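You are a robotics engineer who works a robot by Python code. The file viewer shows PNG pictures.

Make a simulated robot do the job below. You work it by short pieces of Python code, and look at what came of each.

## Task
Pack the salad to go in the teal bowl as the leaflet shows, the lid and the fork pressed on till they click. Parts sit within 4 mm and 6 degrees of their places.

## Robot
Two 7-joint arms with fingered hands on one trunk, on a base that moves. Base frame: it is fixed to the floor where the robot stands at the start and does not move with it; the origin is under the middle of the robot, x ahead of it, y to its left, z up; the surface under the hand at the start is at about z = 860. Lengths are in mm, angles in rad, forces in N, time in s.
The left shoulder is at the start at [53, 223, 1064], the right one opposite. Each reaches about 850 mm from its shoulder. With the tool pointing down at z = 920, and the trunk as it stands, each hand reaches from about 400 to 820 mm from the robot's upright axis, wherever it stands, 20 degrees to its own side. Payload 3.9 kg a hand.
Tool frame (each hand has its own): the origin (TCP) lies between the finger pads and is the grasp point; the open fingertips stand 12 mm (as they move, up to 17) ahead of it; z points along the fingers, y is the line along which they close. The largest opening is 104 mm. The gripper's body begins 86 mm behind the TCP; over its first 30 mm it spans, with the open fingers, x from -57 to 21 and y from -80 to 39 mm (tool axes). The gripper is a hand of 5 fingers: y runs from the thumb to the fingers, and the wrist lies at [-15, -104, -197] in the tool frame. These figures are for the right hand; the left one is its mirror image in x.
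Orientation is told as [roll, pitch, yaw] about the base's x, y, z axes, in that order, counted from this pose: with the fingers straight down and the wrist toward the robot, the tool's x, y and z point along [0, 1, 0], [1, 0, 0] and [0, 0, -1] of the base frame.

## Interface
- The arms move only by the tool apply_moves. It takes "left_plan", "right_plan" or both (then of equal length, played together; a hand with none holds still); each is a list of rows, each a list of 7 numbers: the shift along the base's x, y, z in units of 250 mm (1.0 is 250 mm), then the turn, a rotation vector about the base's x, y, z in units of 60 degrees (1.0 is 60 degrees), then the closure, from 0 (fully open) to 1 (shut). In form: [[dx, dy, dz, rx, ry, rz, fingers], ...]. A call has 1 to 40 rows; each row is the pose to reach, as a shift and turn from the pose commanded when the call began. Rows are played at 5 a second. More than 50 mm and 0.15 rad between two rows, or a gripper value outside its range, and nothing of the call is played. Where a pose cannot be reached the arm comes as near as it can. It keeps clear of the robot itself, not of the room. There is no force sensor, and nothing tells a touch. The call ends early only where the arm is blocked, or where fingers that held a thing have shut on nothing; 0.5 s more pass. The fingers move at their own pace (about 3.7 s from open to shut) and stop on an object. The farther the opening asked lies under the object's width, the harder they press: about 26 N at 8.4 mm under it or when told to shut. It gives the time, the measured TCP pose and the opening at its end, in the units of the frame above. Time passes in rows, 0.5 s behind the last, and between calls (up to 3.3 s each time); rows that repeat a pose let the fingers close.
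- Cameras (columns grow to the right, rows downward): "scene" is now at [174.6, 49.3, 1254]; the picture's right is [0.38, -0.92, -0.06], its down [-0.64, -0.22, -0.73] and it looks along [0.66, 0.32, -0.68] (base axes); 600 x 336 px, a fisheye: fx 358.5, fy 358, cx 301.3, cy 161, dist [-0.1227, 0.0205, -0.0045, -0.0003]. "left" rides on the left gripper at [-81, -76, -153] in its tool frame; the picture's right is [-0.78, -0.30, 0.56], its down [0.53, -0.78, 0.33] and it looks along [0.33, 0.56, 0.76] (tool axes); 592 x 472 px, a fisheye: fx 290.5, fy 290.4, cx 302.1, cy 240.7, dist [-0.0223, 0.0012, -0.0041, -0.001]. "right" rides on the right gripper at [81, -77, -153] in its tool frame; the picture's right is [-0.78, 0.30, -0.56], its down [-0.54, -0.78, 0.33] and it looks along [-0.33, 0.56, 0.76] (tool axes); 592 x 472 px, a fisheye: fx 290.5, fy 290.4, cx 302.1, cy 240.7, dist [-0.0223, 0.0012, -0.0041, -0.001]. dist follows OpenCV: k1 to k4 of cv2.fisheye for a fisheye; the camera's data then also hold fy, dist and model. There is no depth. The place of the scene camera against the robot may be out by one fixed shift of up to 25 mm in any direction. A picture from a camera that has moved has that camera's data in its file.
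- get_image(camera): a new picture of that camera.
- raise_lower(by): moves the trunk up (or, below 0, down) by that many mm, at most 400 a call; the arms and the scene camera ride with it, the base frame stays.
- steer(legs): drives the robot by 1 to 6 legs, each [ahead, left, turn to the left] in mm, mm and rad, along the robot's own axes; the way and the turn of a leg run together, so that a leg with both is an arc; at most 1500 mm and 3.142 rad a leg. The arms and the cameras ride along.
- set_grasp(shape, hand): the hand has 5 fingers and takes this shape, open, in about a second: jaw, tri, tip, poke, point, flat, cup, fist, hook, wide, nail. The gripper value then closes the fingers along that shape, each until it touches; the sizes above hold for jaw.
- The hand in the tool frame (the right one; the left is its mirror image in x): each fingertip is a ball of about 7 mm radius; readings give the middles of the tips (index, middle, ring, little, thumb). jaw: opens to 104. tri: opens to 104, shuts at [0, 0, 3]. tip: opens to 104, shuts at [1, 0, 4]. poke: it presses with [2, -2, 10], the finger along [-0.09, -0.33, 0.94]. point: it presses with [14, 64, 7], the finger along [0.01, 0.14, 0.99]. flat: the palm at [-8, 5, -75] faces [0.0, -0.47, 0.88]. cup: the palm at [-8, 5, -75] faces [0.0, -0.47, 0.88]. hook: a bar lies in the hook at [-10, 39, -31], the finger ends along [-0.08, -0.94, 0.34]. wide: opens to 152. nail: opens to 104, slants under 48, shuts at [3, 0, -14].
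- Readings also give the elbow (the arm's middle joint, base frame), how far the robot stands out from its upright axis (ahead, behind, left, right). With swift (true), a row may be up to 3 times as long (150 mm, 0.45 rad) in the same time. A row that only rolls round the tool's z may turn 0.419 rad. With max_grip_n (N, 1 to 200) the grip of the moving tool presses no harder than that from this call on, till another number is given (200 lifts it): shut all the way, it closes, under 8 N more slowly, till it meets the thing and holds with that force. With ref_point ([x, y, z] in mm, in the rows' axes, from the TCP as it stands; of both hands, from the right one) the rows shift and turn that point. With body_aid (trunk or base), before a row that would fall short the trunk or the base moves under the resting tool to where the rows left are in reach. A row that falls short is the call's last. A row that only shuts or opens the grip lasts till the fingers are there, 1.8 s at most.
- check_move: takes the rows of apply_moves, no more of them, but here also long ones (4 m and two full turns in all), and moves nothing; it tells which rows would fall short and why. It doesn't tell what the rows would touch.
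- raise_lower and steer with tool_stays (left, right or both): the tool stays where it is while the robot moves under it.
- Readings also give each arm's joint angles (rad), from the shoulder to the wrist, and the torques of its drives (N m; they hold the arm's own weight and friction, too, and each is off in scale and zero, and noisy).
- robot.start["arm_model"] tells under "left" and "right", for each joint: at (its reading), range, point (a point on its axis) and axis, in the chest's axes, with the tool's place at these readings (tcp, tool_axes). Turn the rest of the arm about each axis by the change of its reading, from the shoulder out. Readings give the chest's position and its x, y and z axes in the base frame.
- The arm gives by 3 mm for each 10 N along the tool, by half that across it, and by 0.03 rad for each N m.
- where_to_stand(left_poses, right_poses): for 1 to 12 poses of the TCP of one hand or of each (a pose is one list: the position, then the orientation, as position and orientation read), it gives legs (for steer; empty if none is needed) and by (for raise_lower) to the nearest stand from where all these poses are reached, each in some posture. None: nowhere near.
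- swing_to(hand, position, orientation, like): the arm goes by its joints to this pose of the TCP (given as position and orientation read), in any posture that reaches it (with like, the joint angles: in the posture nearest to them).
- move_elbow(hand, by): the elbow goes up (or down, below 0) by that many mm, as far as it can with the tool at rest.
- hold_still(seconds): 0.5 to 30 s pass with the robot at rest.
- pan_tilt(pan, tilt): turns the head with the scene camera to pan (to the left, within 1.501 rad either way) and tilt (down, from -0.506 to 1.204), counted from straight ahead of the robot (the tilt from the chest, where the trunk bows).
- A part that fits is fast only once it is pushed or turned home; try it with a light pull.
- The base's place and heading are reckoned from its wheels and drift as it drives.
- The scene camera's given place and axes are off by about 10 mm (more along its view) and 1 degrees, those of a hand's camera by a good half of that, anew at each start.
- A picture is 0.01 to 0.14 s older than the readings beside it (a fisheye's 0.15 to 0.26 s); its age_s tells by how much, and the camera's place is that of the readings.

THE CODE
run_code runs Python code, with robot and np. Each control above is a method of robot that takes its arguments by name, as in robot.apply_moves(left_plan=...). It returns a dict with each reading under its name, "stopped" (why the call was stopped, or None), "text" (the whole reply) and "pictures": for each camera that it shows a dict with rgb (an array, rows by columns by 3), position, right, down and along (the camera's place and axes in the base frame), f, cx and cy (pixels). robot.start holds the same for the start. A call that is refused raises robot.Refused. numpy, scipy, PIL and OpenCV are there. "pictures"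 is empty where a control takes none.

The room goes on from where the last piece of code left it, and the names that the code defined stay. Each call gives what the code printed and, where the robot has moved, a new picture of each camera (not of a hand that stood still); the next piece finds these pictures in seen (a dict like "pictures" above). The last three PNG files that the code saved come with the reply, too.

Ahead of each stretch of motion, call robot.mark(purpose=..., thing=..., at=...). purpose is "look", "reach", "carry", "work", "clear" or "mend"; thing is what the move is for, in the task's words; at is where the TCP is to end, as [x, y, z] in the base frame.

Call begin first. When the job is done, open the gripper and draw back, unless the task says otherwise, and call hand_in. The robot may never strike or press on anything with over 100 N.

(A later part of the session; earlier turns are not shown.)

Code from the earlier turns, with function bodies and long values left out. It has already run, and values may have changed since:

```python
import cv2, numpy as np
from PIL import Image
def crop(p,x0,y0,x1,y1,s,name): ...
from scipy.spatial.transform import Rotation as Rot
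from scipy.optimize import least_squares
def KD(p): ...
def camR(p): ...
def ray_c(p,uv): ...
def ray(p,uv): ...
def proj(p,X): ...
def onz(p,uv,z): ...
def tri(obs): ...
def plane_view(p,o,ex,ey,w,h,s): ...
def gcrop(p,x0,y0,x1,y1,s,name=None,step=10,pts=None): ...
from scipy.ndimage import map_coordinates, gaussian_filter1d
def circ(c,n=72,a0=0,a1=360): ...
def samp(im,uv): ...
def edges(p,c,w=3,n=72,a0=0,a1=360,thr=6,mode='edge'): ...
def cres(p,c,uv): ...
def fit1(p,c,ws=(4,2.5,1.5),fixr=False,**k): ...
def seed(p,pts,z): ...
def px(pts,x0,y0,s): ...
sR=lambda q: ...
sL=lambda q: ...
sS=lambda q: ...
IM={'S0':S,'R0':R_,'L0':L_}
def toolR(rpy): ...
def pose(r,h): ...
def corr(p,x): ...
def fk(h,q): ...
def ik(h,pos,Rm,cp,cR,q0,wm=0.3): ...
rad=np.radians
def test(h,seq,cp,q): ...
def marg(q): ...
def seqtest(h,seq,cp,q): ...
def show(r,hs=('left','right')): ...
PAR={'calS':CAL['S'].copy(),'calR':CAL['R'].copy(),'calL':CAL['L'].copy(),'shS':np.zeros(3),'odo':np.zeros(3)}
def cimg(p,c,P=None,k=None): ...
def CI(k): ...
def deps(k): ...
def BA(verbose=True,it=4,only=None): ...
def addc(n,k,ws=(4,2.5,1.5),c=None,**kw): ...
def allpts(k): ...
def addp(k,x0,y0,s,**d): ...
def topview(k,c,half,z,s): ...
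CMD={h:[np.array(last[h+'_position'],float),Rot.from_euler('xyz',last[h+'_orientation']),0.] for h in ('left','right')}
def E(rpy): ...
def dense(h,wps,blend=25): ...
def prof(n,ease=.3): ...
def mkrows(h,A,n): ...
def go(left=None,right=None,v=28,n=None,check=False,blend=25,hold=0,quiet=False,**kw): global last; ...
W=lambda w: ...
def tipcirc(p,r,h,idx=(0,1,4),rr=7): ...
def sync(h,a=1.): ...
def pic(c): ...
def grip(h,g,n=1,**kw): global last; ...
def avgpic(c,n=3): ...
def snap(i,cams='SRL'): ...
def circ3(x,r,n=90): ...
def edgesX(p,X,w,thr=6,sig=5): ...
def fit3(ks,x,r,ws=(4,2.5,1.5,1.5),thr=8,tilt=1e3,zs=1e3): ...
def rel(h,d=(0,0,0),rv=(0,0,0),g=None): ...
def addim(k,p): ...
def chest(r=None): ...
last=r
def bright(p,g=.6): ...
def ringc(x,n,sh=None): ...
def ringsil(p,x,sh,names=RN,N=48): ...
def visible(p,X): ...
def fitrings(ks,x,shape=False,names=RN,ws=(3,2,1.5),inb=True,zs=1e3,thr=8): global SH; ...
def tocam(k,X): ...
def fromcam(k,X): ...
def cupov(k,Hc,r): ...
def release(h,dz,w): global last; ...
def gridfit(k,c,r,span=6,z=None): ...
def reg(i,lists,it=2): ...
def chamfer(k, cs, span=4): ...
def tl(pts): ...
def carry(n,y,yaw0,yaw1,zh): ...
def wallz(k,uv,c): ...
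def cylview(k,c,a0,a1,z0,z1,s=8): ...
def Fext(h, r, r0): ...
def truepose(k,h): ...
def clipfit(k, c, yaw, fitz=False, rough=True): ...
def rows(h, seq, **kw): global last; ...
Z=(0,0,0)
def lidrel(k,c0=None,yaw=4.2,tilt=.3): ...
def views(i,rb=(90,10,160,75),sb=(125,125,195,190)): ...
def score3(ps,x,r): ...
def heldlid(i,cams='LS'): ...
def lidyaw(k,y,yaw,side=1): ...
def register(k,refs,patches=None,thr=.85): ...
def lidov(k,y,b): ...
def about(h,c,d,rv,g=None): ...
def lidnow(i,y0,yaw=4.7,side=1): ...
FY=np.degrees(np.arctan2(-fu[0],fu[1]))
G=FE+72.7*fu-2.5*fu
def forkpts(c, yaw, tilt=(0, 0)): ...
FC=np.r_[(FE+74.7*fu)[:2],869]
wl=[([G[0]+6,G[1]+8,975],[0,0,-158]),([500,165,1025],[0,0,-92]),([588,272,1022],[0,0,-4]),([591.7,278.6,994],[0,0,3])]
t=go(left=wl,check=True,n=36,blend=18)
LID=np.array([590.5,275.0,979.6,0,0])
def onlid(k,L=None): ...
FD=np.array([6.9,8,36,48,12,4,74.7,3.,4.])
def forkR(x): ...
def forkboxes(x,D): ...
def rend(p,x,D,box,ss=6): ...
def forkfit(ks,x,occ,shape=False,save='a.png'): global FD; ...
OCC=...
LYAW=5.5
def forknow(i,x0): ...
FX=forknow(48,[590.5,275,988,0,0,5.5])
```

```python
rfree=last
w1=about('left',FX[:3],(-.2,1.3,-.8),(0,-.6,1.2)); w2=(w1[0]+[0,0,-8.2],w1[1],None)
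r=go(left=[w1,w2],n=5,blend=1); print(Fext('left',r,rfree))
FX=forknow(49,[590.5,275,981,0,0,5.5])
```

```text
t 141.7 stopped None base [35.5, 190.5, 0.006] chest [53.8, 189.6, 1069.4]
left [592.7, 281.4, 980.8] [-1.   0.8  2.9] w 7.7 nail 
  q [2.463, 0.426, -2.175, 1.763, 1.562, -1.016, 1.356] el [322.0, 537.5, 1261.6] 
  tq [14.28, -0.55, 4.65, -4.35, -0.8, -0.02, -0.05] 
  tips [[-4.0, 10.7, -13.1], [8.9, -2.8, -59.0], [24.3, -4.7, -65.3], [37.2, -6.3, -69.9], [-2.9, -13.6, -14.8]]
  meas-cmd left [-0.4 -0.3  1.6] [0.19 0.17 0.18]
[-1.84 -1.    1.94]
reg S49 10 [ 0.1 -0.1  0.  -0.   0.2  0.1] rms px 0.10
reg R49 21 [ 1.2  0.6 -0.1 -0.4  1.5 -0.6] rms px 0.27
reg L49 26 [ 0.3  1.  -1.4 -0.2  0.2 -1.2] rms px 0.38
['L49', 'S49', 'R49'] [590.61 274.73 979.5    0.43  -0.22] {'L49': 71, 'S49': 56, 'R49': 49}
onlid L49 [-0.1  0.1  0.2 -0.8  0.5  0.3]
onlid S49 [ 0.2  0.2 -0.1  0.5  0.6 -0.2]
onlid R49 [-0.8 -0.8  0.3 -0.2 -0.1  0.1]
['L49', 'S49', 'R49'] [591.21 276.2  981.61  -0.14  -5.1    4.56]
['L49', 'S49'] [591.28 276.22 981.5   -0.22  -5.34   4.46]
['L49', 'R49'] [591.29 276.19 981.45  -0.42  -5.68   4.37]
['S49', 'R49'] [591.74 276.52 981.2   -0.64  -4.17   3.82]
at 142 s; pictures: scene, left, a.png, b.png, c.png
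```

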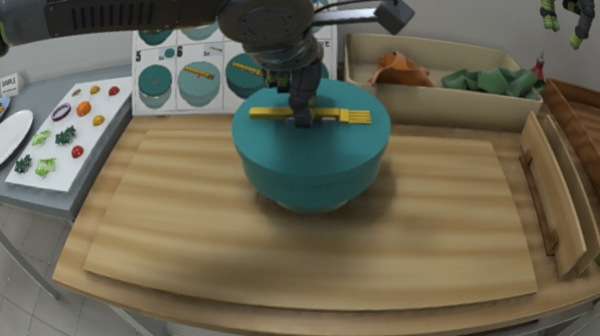

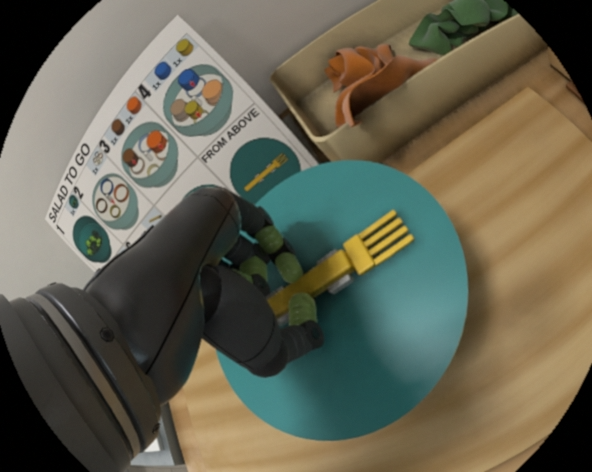

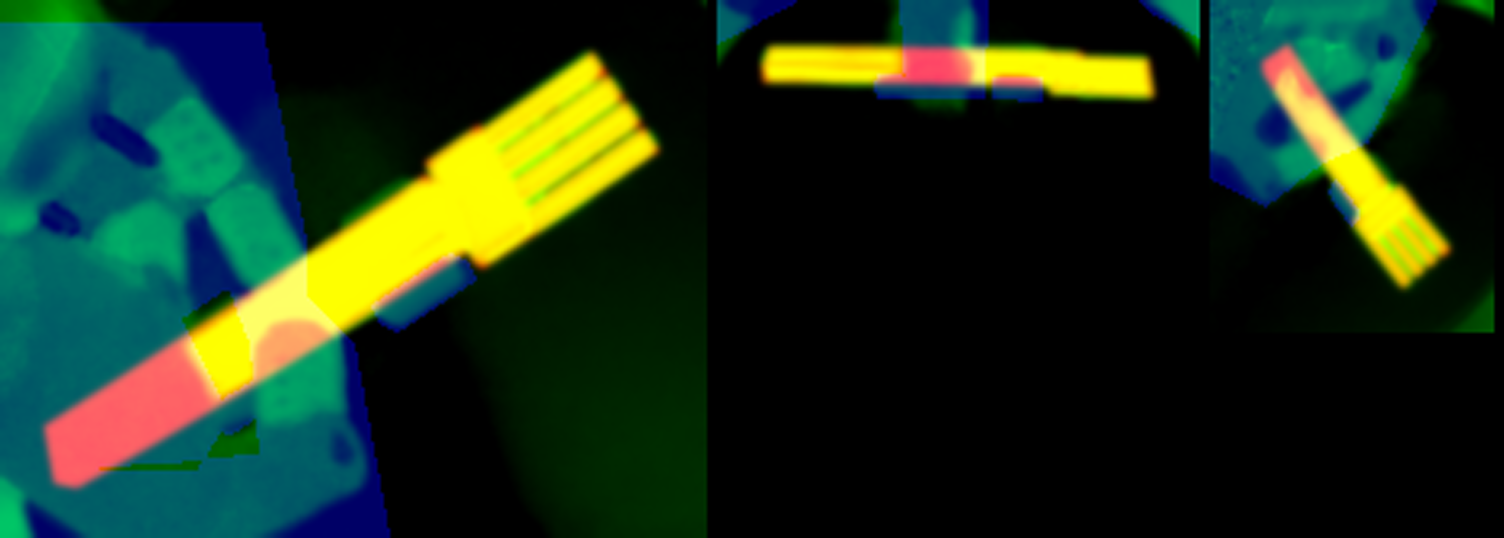

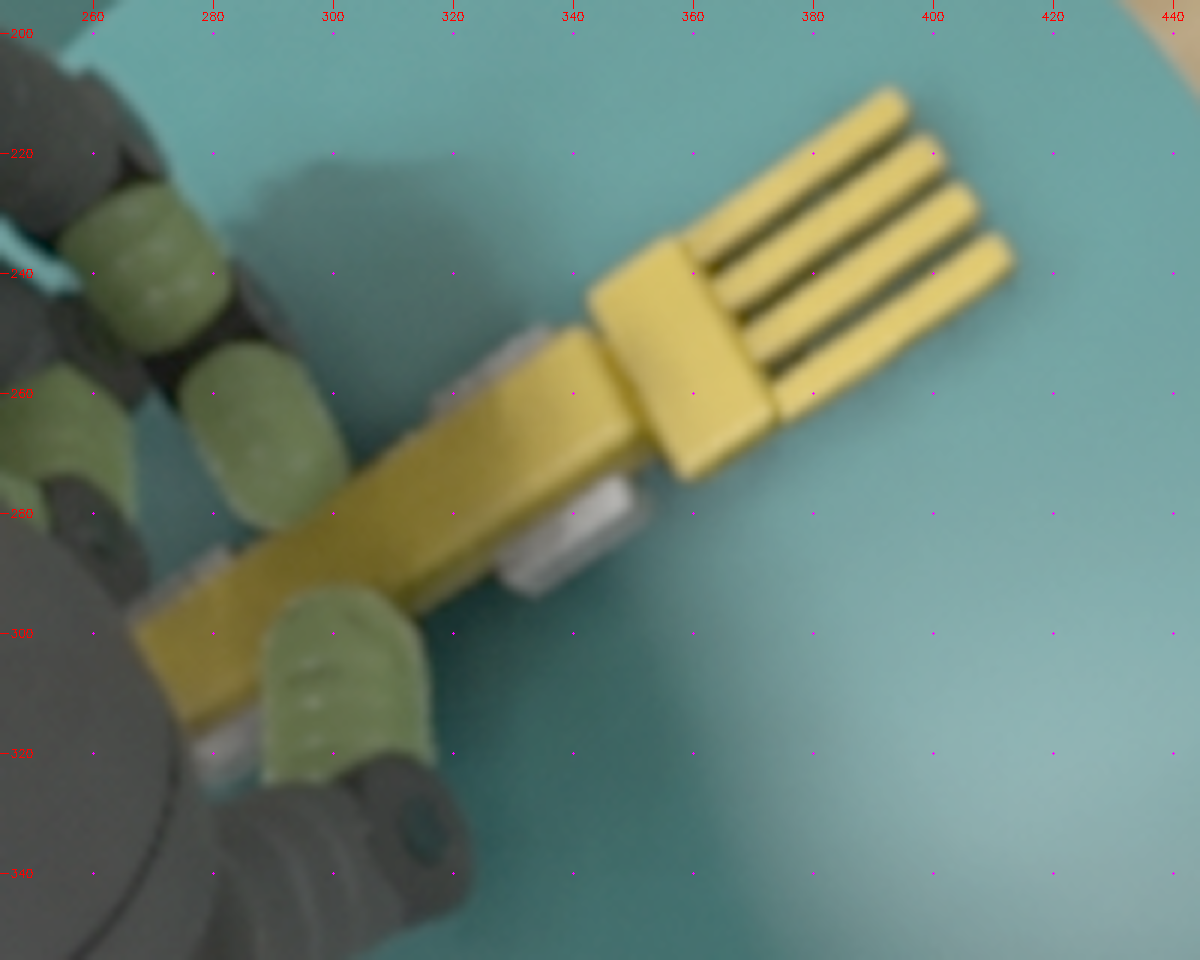

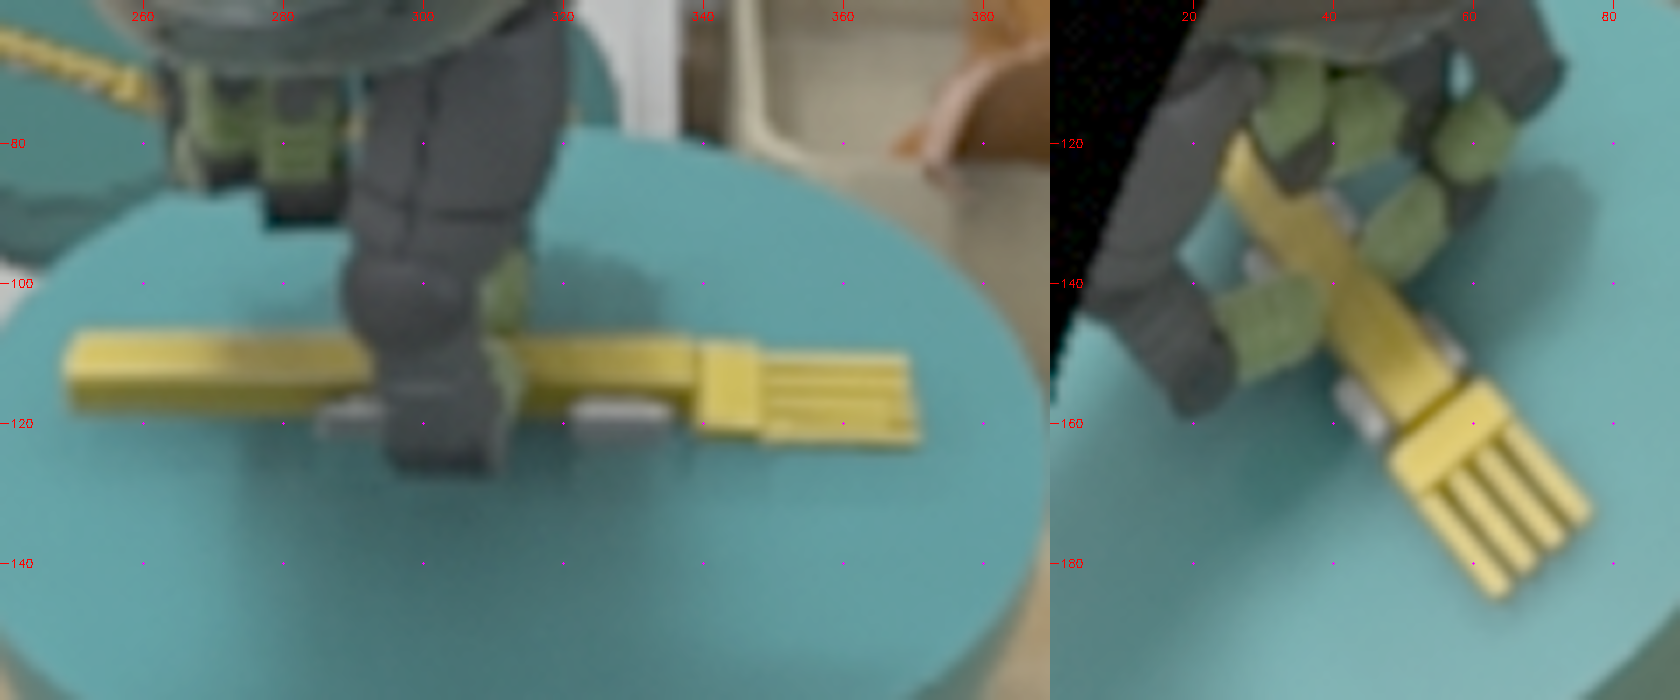

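```python
robot.mark(purpose='work',thing='the fork',at=[592,280,978])
w1=about('left',FX[:3],(-.6,-.8,-1.5),(0,-2.5,.6)); w2=(w1[0]+[0,0,-9],w1[1],None)
r=go(left=[w1,w2],n=6,blend=1,max_grip_n=16); print(Fext('left',r,rfree))
FX=forknow(50,[590.5,275,980,0,0,5.5]); print(truepose('L50','left')[0],truepose('L49','left')[0],CMD['left'][0])
```

```text
t 143.3 stopped None base [35.5, 190.5, 0.006] chest [51.2, 190.4, 1068.9]
left [592.1, 280.0, 978.9] [-1.1 -2.2  3.3] w 9.2 nail 
  q [2.468, 0.426, -2.187, 1.805, 1.477, -0.998, 1.447] el [322.0, 536.9, 1262.8] 
  tq [5.9, -1.19, -0.43, -0.29, 0.48, -0.41, -0.14] 
  tips [[-2.4, 11.0, -14.1], [8.9, -2.8, -59.0], [24.3, -4.7, -65.3], [37.2, -6.3, -69.9], [-2.9, -13.6, -14.8]]
  meas-cmd left [-0.4 -0.9 10.1] [ 0.18 -0.32 -0.02]
[-3.44 -0.52 19.24]
reg S50 9 [ 0.1 -0.1 -0.1  0.3  0.1  0.1] rms px 0.10
reg R50 22 [ 0.2  0.4 -0.4  1.5 -0.5 -2.2] rms px 0.30
reg L50 28 [ 0.3  1.4 -0.5 -2.4  0.6 -0.9] rms px 0.44
['L50', 'S50', 'R50'] [590.63 275.18 979.23  -0.08   0.05] {'L50': 54, 'S50': 74, 'R50': 46}
onlid L50 [-0.7 -0.6 -0.1 -1.6  1.   0.8]
onlid S50 [ 0.3  0.1  0.   0.3  0.6 -0. ]
onlid R50 [-0.1  0.2 -0.4  0.1 -0.8 -0.1]
['L50', 'S50', 'R50'] [591.21 275.21 980.52  -0.12  -4.21   4.38]
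['L50', 'S50'] [591.35 275.22 980.33  -0.12  -4.95   4.3 ]
['L50', 'R50'] [591.45 275.26 980.08  -0.45  -3.86   4.19]
['S50', 'R50'] [591.76 275.76 980.14  -0.63  -4.79   3.73]
[590.46 280.55 978.99] [590.94 281.31 981.17] [592.46 280.92 968.8 ]
at 143 s; pictures: scene, left, a.png, b.png, c.png
```

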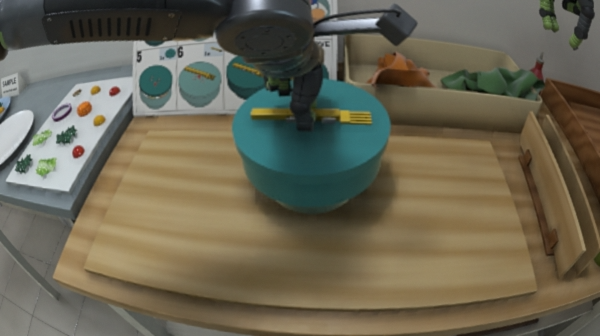

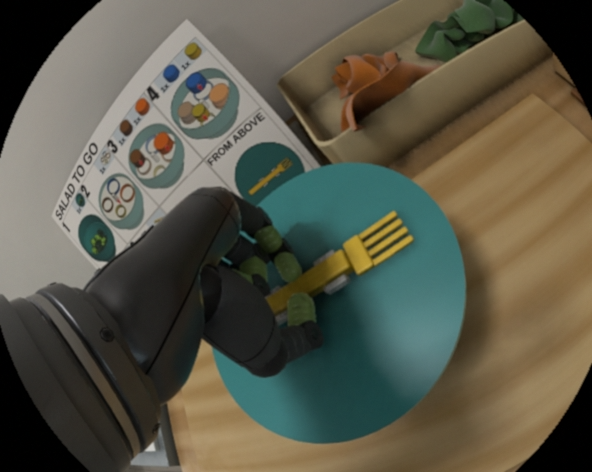

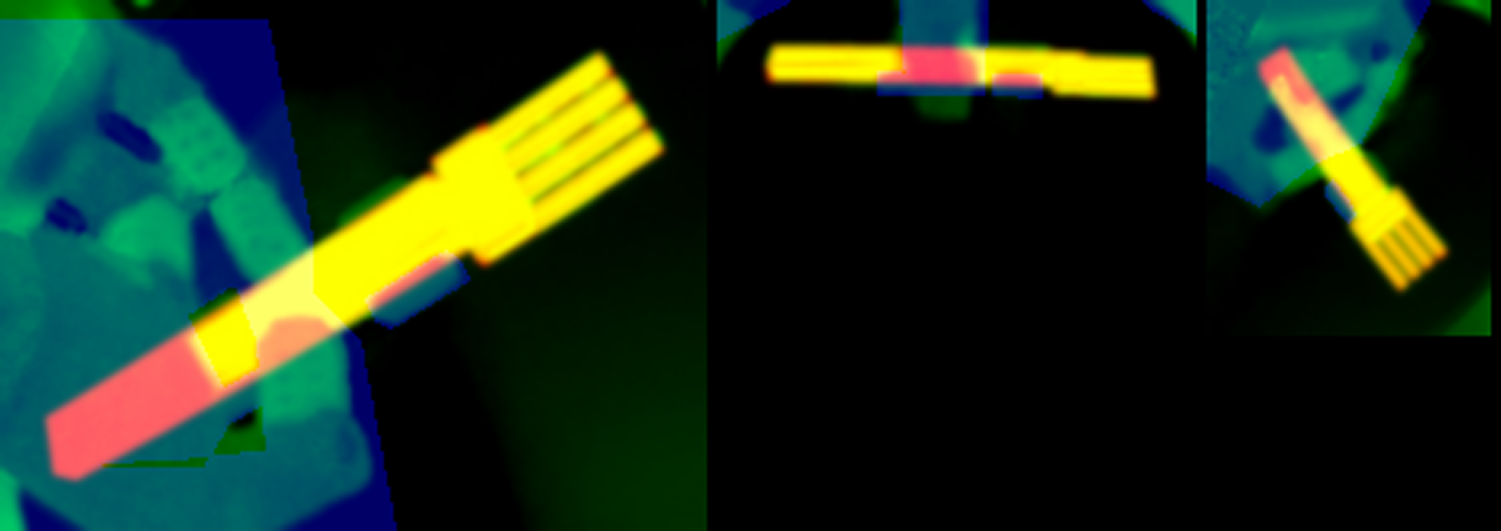

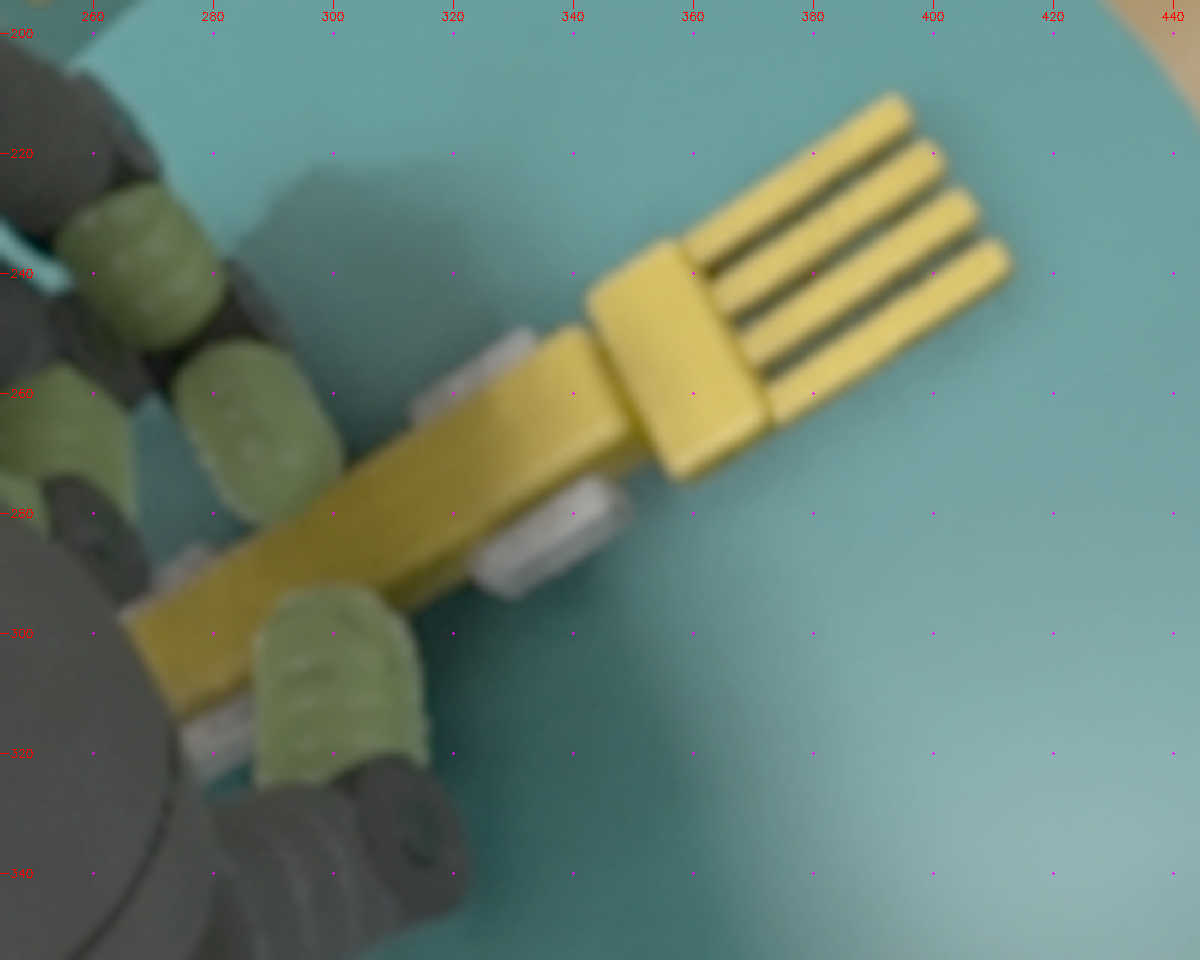

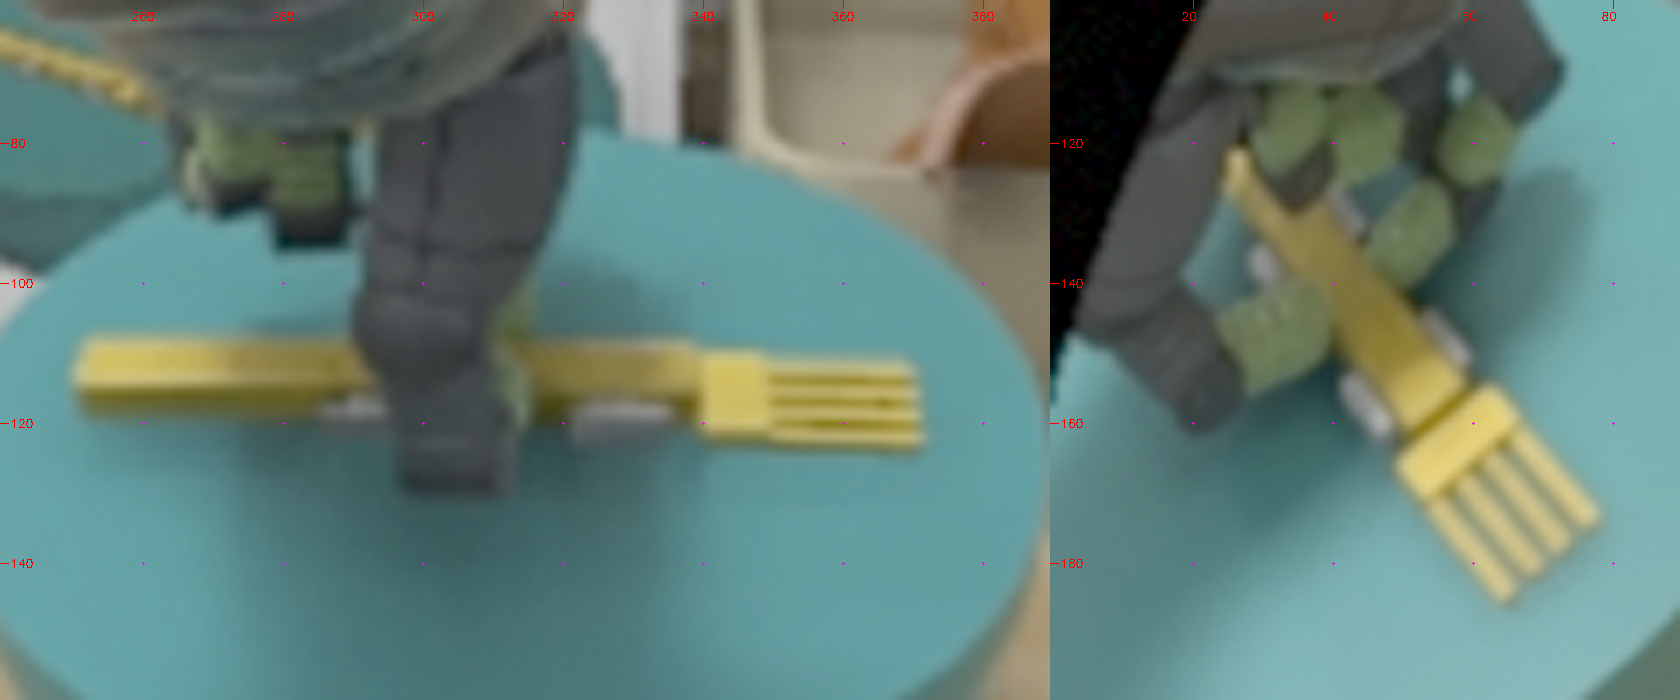

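```python
p=CMD['left'][0].copy()
r=go(left=[([p[0],p[1],983.3],None)],n=5); print(Fext('left',r,rfree))
FX=forknow(51,[591,275,981,0,0,5.]); print(truepose('L51','left')[0],CMD['left'][0])
```

```text
t 144.5 stopped None base [35.5, 190.5, 0.006] chest [56.0, 190.3, 1068.6]
left [592.3, 280.3, 979.8] [-0.9 -1.5  3.5] w 6.8 nail 
  q [2.482, 0.421, -2.192, 1.801, 1.506, -1.002, 1.429] el [318.8, 535.4, 1266.9] 
  tq [18.02, 0.79, 6.35, -5.01, -1.27, 0.08, 0.07] 
  tips [[-2.9, 9.9, -12.6], [8.9, -2.8, -59.0], [24.3, -4.7, -65.3], [37.2, -6.3, -69.9], [-3.1, -14.1, -14.4]]
  meas-cmd left [-0.2 -0.6 -3.5] [0.37 0.38 0.22]
[-1.   -1.26 -4.58]
reg S51 10 [ 0.   0.5 -1.1  0.4 -0.4  0.1] rms px 0.15
reg R51 21 [-0.3  0.1  0.4  0.8  0.  -0.6] rms px 0.26
reg L51 29 [ 1.9  0.7 -1.1 -1.4  1.3 -1.2] rms px 0.50
['L51', 'S51', 'R51'] [590.31 275.02 980.    -0.08   0.01] {'L51': 65, 'S51': 69, 'R51': 47}
onlid L51 [ 0.   0.   0.6 -0.3  0.5  0.1]
onlid S51 [ 0.2  0.2 -0.2  0.7  0.7 -0.3]
onlid R51 [-0.   0.3 -0.3  0.  -0.2 -0.3]
['L51', 'S51', 'R51'] [591.26 275.22 980.55   0.07  -3.7    4.51]
['L51', 'S51'] [591.37 275.22 980.37   0.07  -4.56   4.48]
['L51', 'R51'] [591.23 275.24 980.55   0.28  -3.86   4.64]
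['S51', 'R51'] [591.29 275.4  980.5   -0.23  -4.81   4.17]
[590.61 278.74 978.65] [592.46 280.92 983.3 ]
at 145 s; pictures: scene, a.png, b.png, c.png
```

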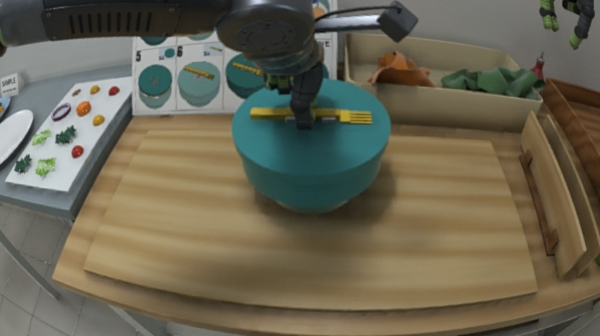

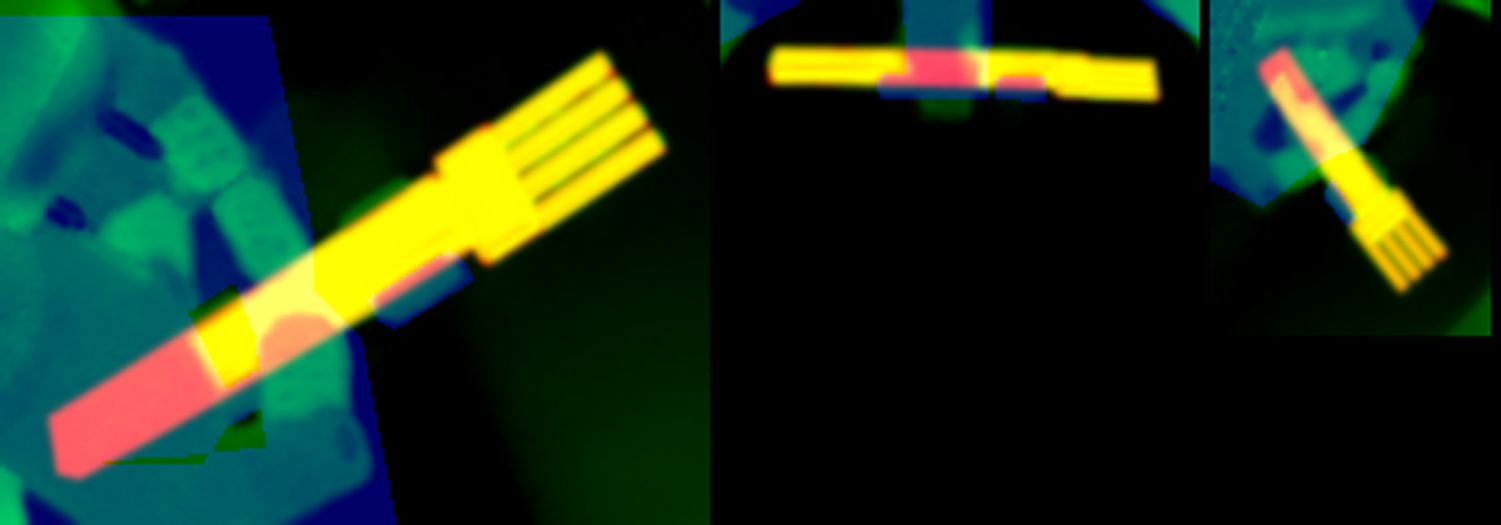

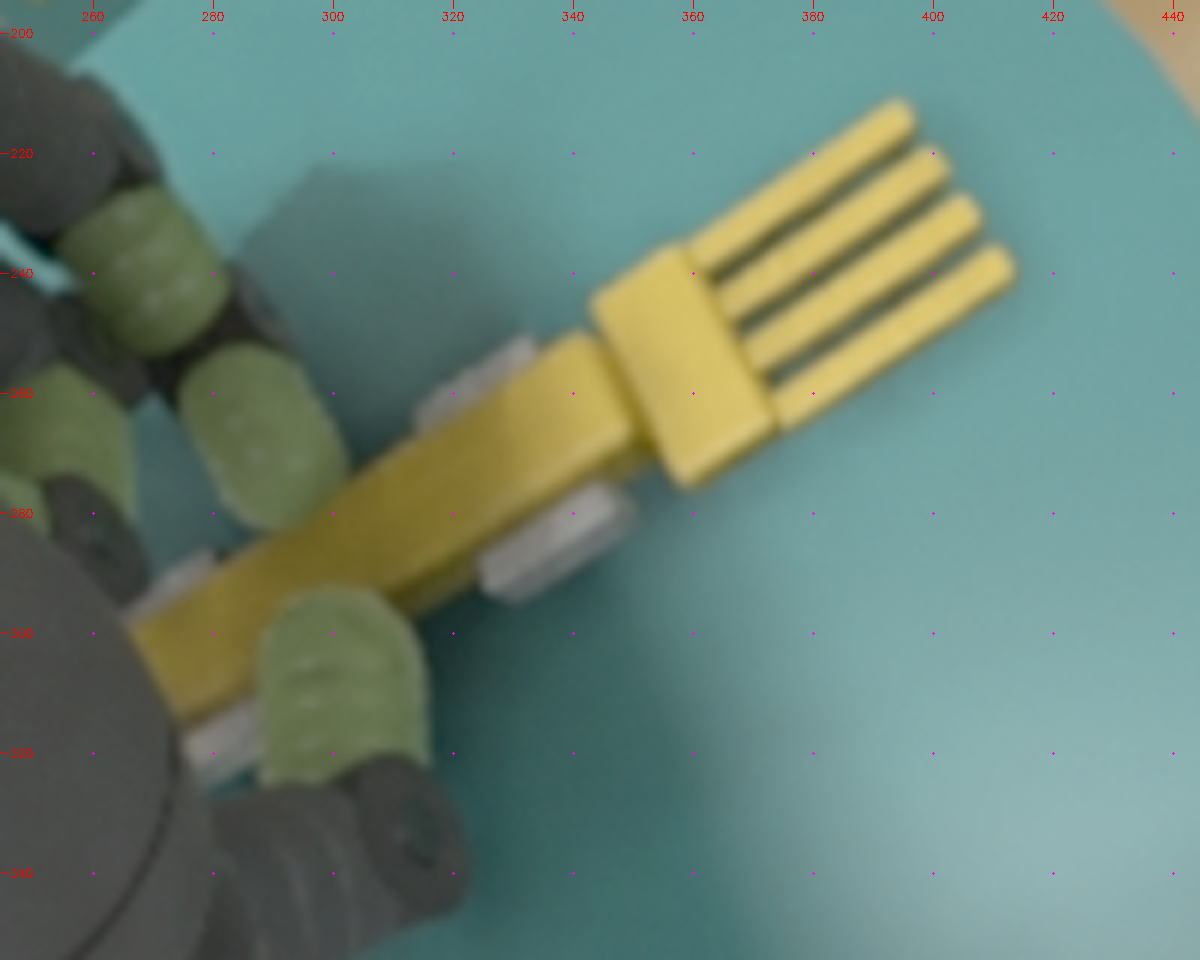

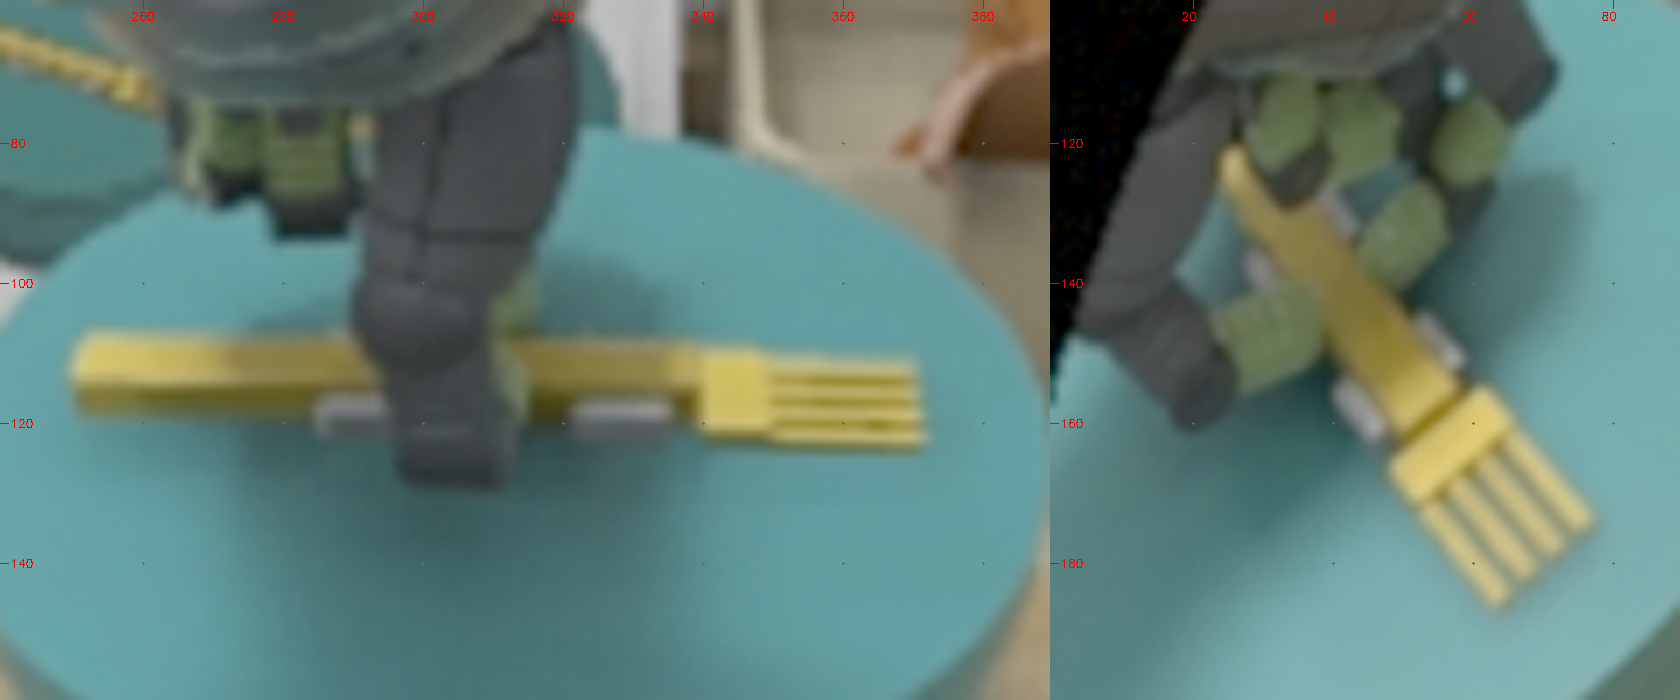

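```python
robot.mark(purpose='clear',thing='the fork',at=[560,370,1075])
r=rows('left',[((0,0,-3),Z,1),((0,0,-3),Z,W(32))])
p=CMD['left'][0].copy()
r=go(left=[(p+[0,0,45],None,W(32)),([560,370,1075],[0,0,0],W(44))],v=22,blend=20)
snap(52); register('S52',['S26','S12']); register('R52',['R8','R1']); register('L52',['L12','L26'])
ks=['L52','S52','R52']; y,o=fit3(ks,LID,98.64,ws=(3,2,1.5,1),thr=3)
for k in ks: onlid(k)
O2={'S':OCC['S'][2:]+[[(230,60),(300,60),(300,78),(268,88),(230,108)]]}
x=forkfit(ks,FX,O2)
for kk in (ks[:2],ks[::2],ks[1:]): forkfit(kk,x,O2,save=None)
a=rad(LYAW); u=np.array([np.sin(a),-np.cos(a),0]); v=np.array([np.cos(a),np.sin(a),0])
ims=[]
for k in ks:
    im=plane_view(bright(CI(k)),LID[:3]-100*u+22*v+[0,0,7],u,-v,200,44,7)
    for s in (-74.7,0,74.7): cv2.line(im,(int((100+s)*7),0),(int((100+s)*7),60),(255,0,0),1)
    for w in (-7,7):
        for s in range(0,1400,50): cv2.circle(im,(s,int((22+w)*7)),1,(255,0,0),-1)
    ims.append(im)
Image.fromarray(np.vstack(ims)).save('b.png')
```

```text
t 146.4 stopped None base [35.5, 190.5, 0.006] chest [54.4, 190.6, 1069.4]
left [593.0, 280.9, 980.6] [-1.1 -1.7  3.4] w 32.6 nail 
  q [2.478, 0.422, -2.192, 1.805, 1.497, -0.998, 1.436] el [318.2, 534.9, 1266.6] 
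  tq [15.05, -0.67, 5.28, -3.96, -0.63, 0.13, 0.01] 
  tips [[-1.9, 22.7, -14.4], [9.8, -4.1, -46.5], [25.0, -7.1, -55.2], [35.8, -7.6, -62.3], [-1.8, -24.1, -15.0]]
  meas-cmd [ 0.5 -0.   0.3]
t 149.0 stopped None base [35.5, 190.5, 0.006] chest [53.7, 192.1, 1066.7]
left [559.3, 369.3, 1073.3] [0.2 0.3 0.2] w 43.7 nail 
  q [2.618, 0.712, -2.066, 1.812, 1.686, -1.21, 1.028] el [258.2, 614.9, 1258.4] 
  tq [12.87, -3.63, 6.12, -4.16, -0.5, 0.3, -0.04] 
  tips [[-2.2, 29.1, -14.1], [9.8, -4.1, -46.5], [25.0, -7.1, -55.2], [35.8, -7.6, -62.3], [-1.4, -29.6, -14.6]]
  meas-cmd left [-0.7 -0.7 -1.7] [0.23 0.29 0.17]
reg S52 11 [ 0.1 -0.1 -0.3 -0.3  0.1  0.2] rms px 0.21
reg R52 22 [ 0.1  0.3 -0.2  1.   0.1 -2.6] rms px 0.30
reg L52 19 [-0.9  0.7  0.6 -0.6  1.7 -0.4] rms px 0.33
['L52', 'S52', 'R52'] [592.   275.85 978.34   0.08  -0.45] {'L52': 89, 'S52': 75, 'R52': 56}
onlid L52 [ 0.4  0.1 -1.5 -1.3  1.7  0.6]
onlid S52 [ 0.4 -0.2 -0.4 -0.1  0.9 -0.1]
onlid R52 [ 0.2  0.4 -0.3  0.2 -1.   0.3]
['L52', 'S52', 'R52'] [590.55 275.35 981.38   0.4   -4.7    4.96]
['L52', 'S52'] [590.61 275.31 981.27   0.21  -5.1    4.85]
['L52', 'R52'] [590.59 275.52 981.23  -0.37  -4.94   4.58]
['S52', 'R52'] [590.45 275.45 981.44   0.26  -4.2    4.83]
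at 149 s; pictures: scene, left, a.png, b.png
```

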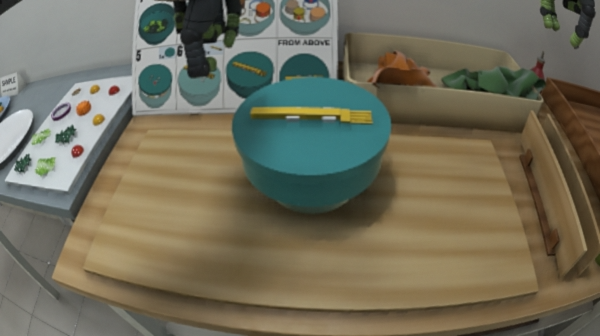

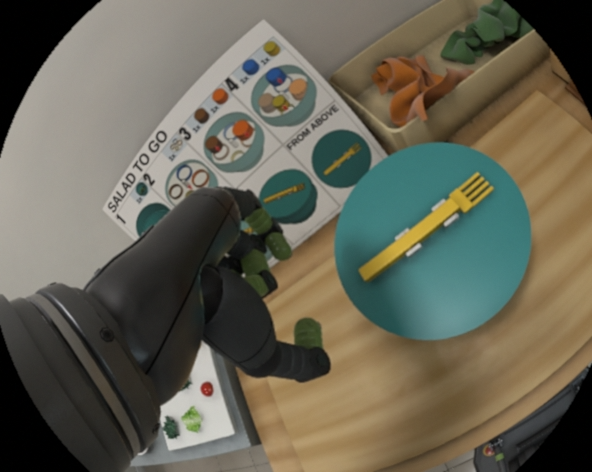

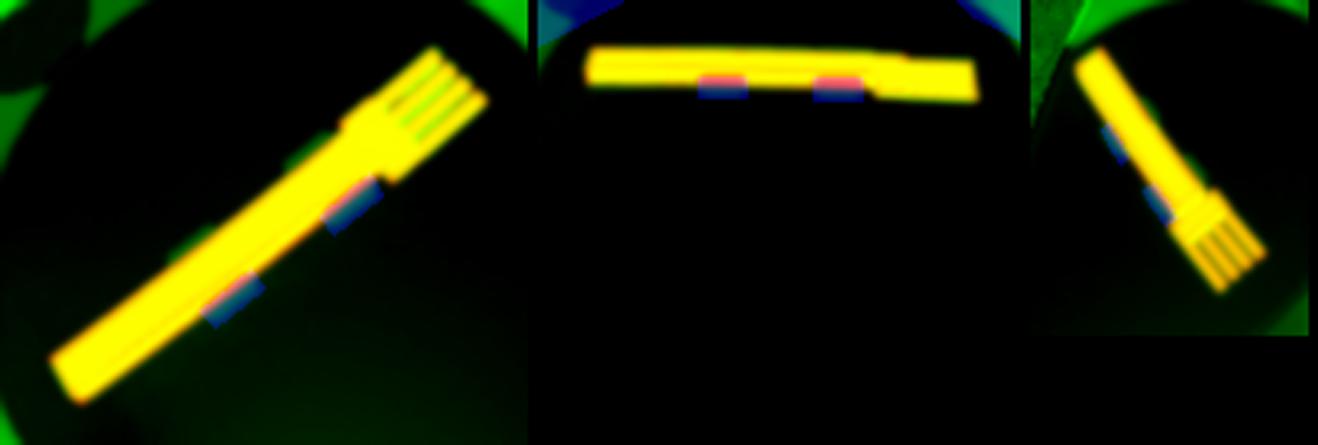

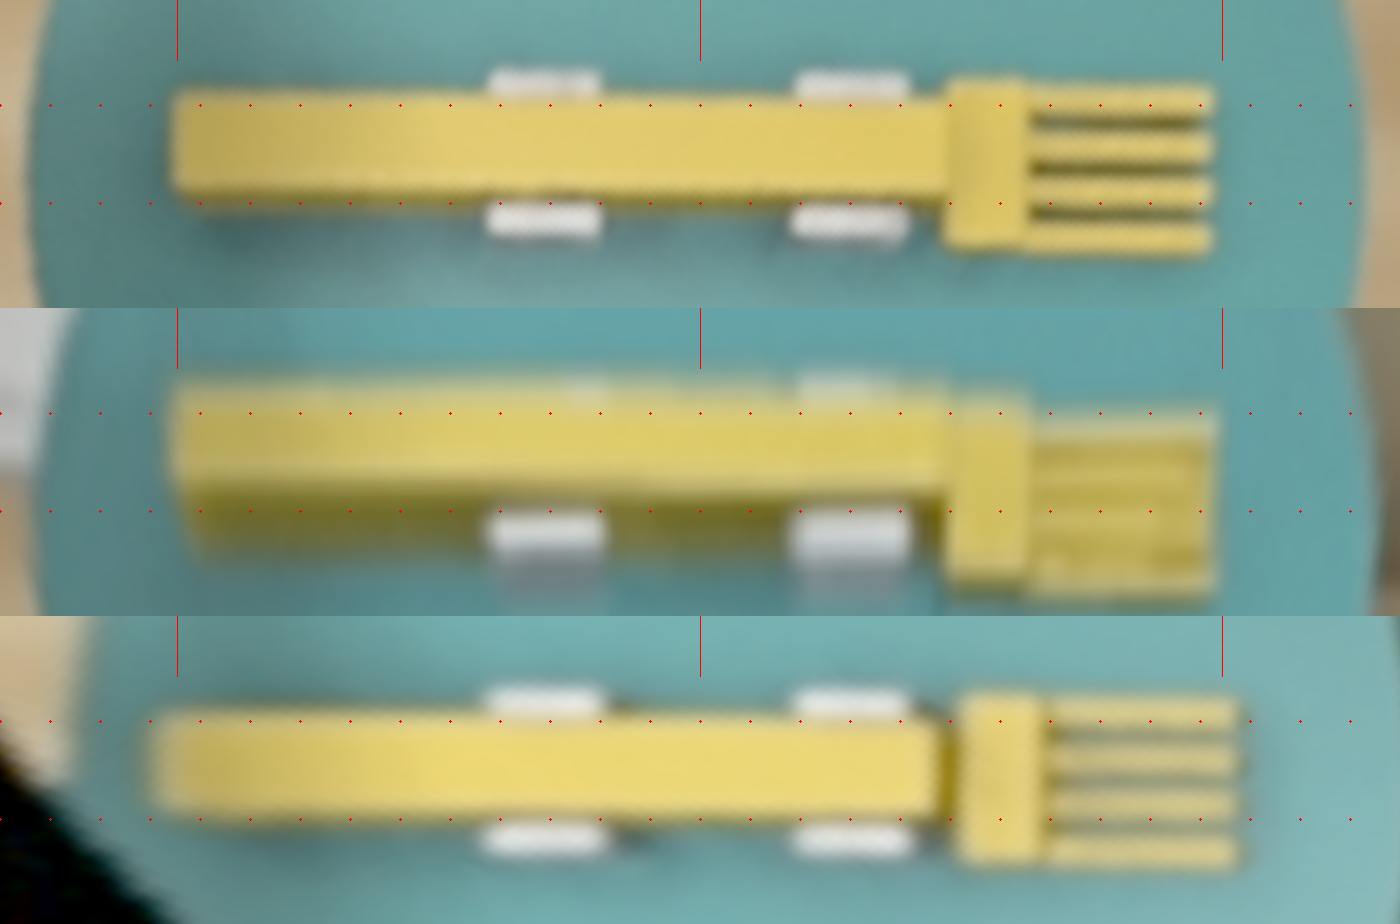

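```python
def tinesp(k,c,yaw,zt,ch=0):
    p=CI(k); a=rad(yaw); u=np.array([np.sin(a),-np.cos(a),0]); v=np.array([np.cos(a),np.sin(a),0]); c=np.array([c[0],c[1],zt])
    im=plane_view(p,c+54*u-18*v,u,v,16,36,8).astype(float); pr=im[...,ch].mean(1); w=np.arange(len(pr))/8-18
    hp=pr-gaussian_filter1d(pr,22)
    from scipy.signal import find_peaks
    pk=find_peaks(-gaussian_filter1d(pr,3),distance=32)[0]; pk=pk[abs(w[pk])<10.5]; pk=np.sort(pk[np.argsort(hp[pk])[:3]])
    g=[]
    for i in pk:
        q=np.polyfit(w[i-8:i+9],pr[i-8:i+9],2); g.append(-q[1]/2/q[0])
    d=p['position']-(c+62*u); el=np.degrees(np.arctan2(d[2],-d@v))
    print(k,'gaps',np.round(g,2),'span %.2f'%(g[-1]-g[0]),'el %.1f'%el); return im.astype(np.uint8)
ims=[]
for k in ('L43','L44','L22','L24','L16','L15','R8','S44','S26'): ims.append(tinesp(k,FC,FY+180,872))
ims2=[]
for k in ('L50','L51','L52','R50','R51','R52','S50','S51','S52'): ims2.append(tinesp(k,[591,275.2],4.7,983.3))
Image.fromarray(np.vstack([np.hstack(ims),np.hstack(ims2)])).save('a.png')
```

```text
L43 gaps [-7.57 -0.96  5.72] span 13.29 el 70.5
L44 gaps [-5.82  0.78  7.42] span 13.24 el 63.1
L22 gaps [-6.63 -0.02  6.65] span 13.28 el 109.2
L24 gaps [-6.24  0.3   7.02] span 13.26 el 81.1
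L16 gaps [-6.54  0.09  6.77] span 13.31 el 70.5
L15 gaps [-6.22  0.46  7.07] span 13.29 el 110.7
R8 gaps [-6.47  0.11  6.78] span 13.25 el 80.1
S44 gaps [-7.13 -0.24  6.44] span 13.57 el 114.6
S26 gaps [-6.95 -0.16  6.51] span 13.46 el 114.7
L50 gaps [-7.1  -0.53  6.06] span 13.16 el 60.2
L51 gaps [-7.07 -0.45  6.13] span 13.20 el 61.1
L52 gaps [-6.99 -0.4   6.24] span 13.23 el 66.2
R50 gaps [-6.85 -0.21  6.34] span 13.19 el 74.9
R51 gaps [-6.94 -0.3   6.3 ] span 13.24 el 75.1
R52 gaps [-7.01 -0.3   6.14] span 13.15 el 75.1
S50 gaps [-8.   -1.53  4.93] span 12.94 el 36.5
S51 gaps [-8.22 -1.92  4.48] span 12.70 el 36.6
S52 gaps [-8.78 -0.33  6.49] span 15.27 el 36.6
at 149 s; pictures: a.png
```

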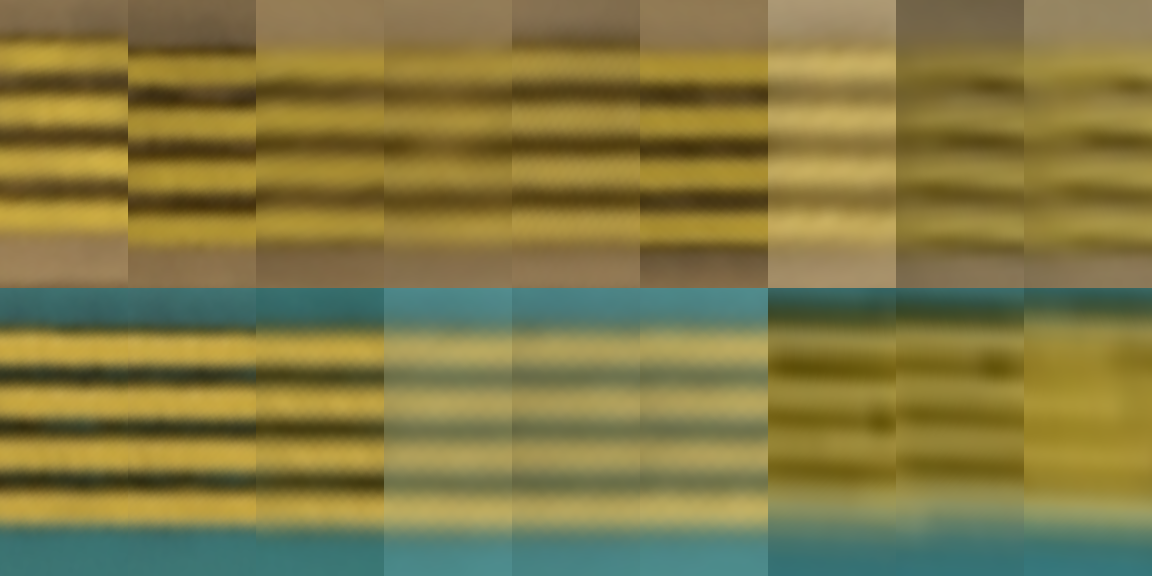

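Request:
hand_in()

```text
Handed in.
```

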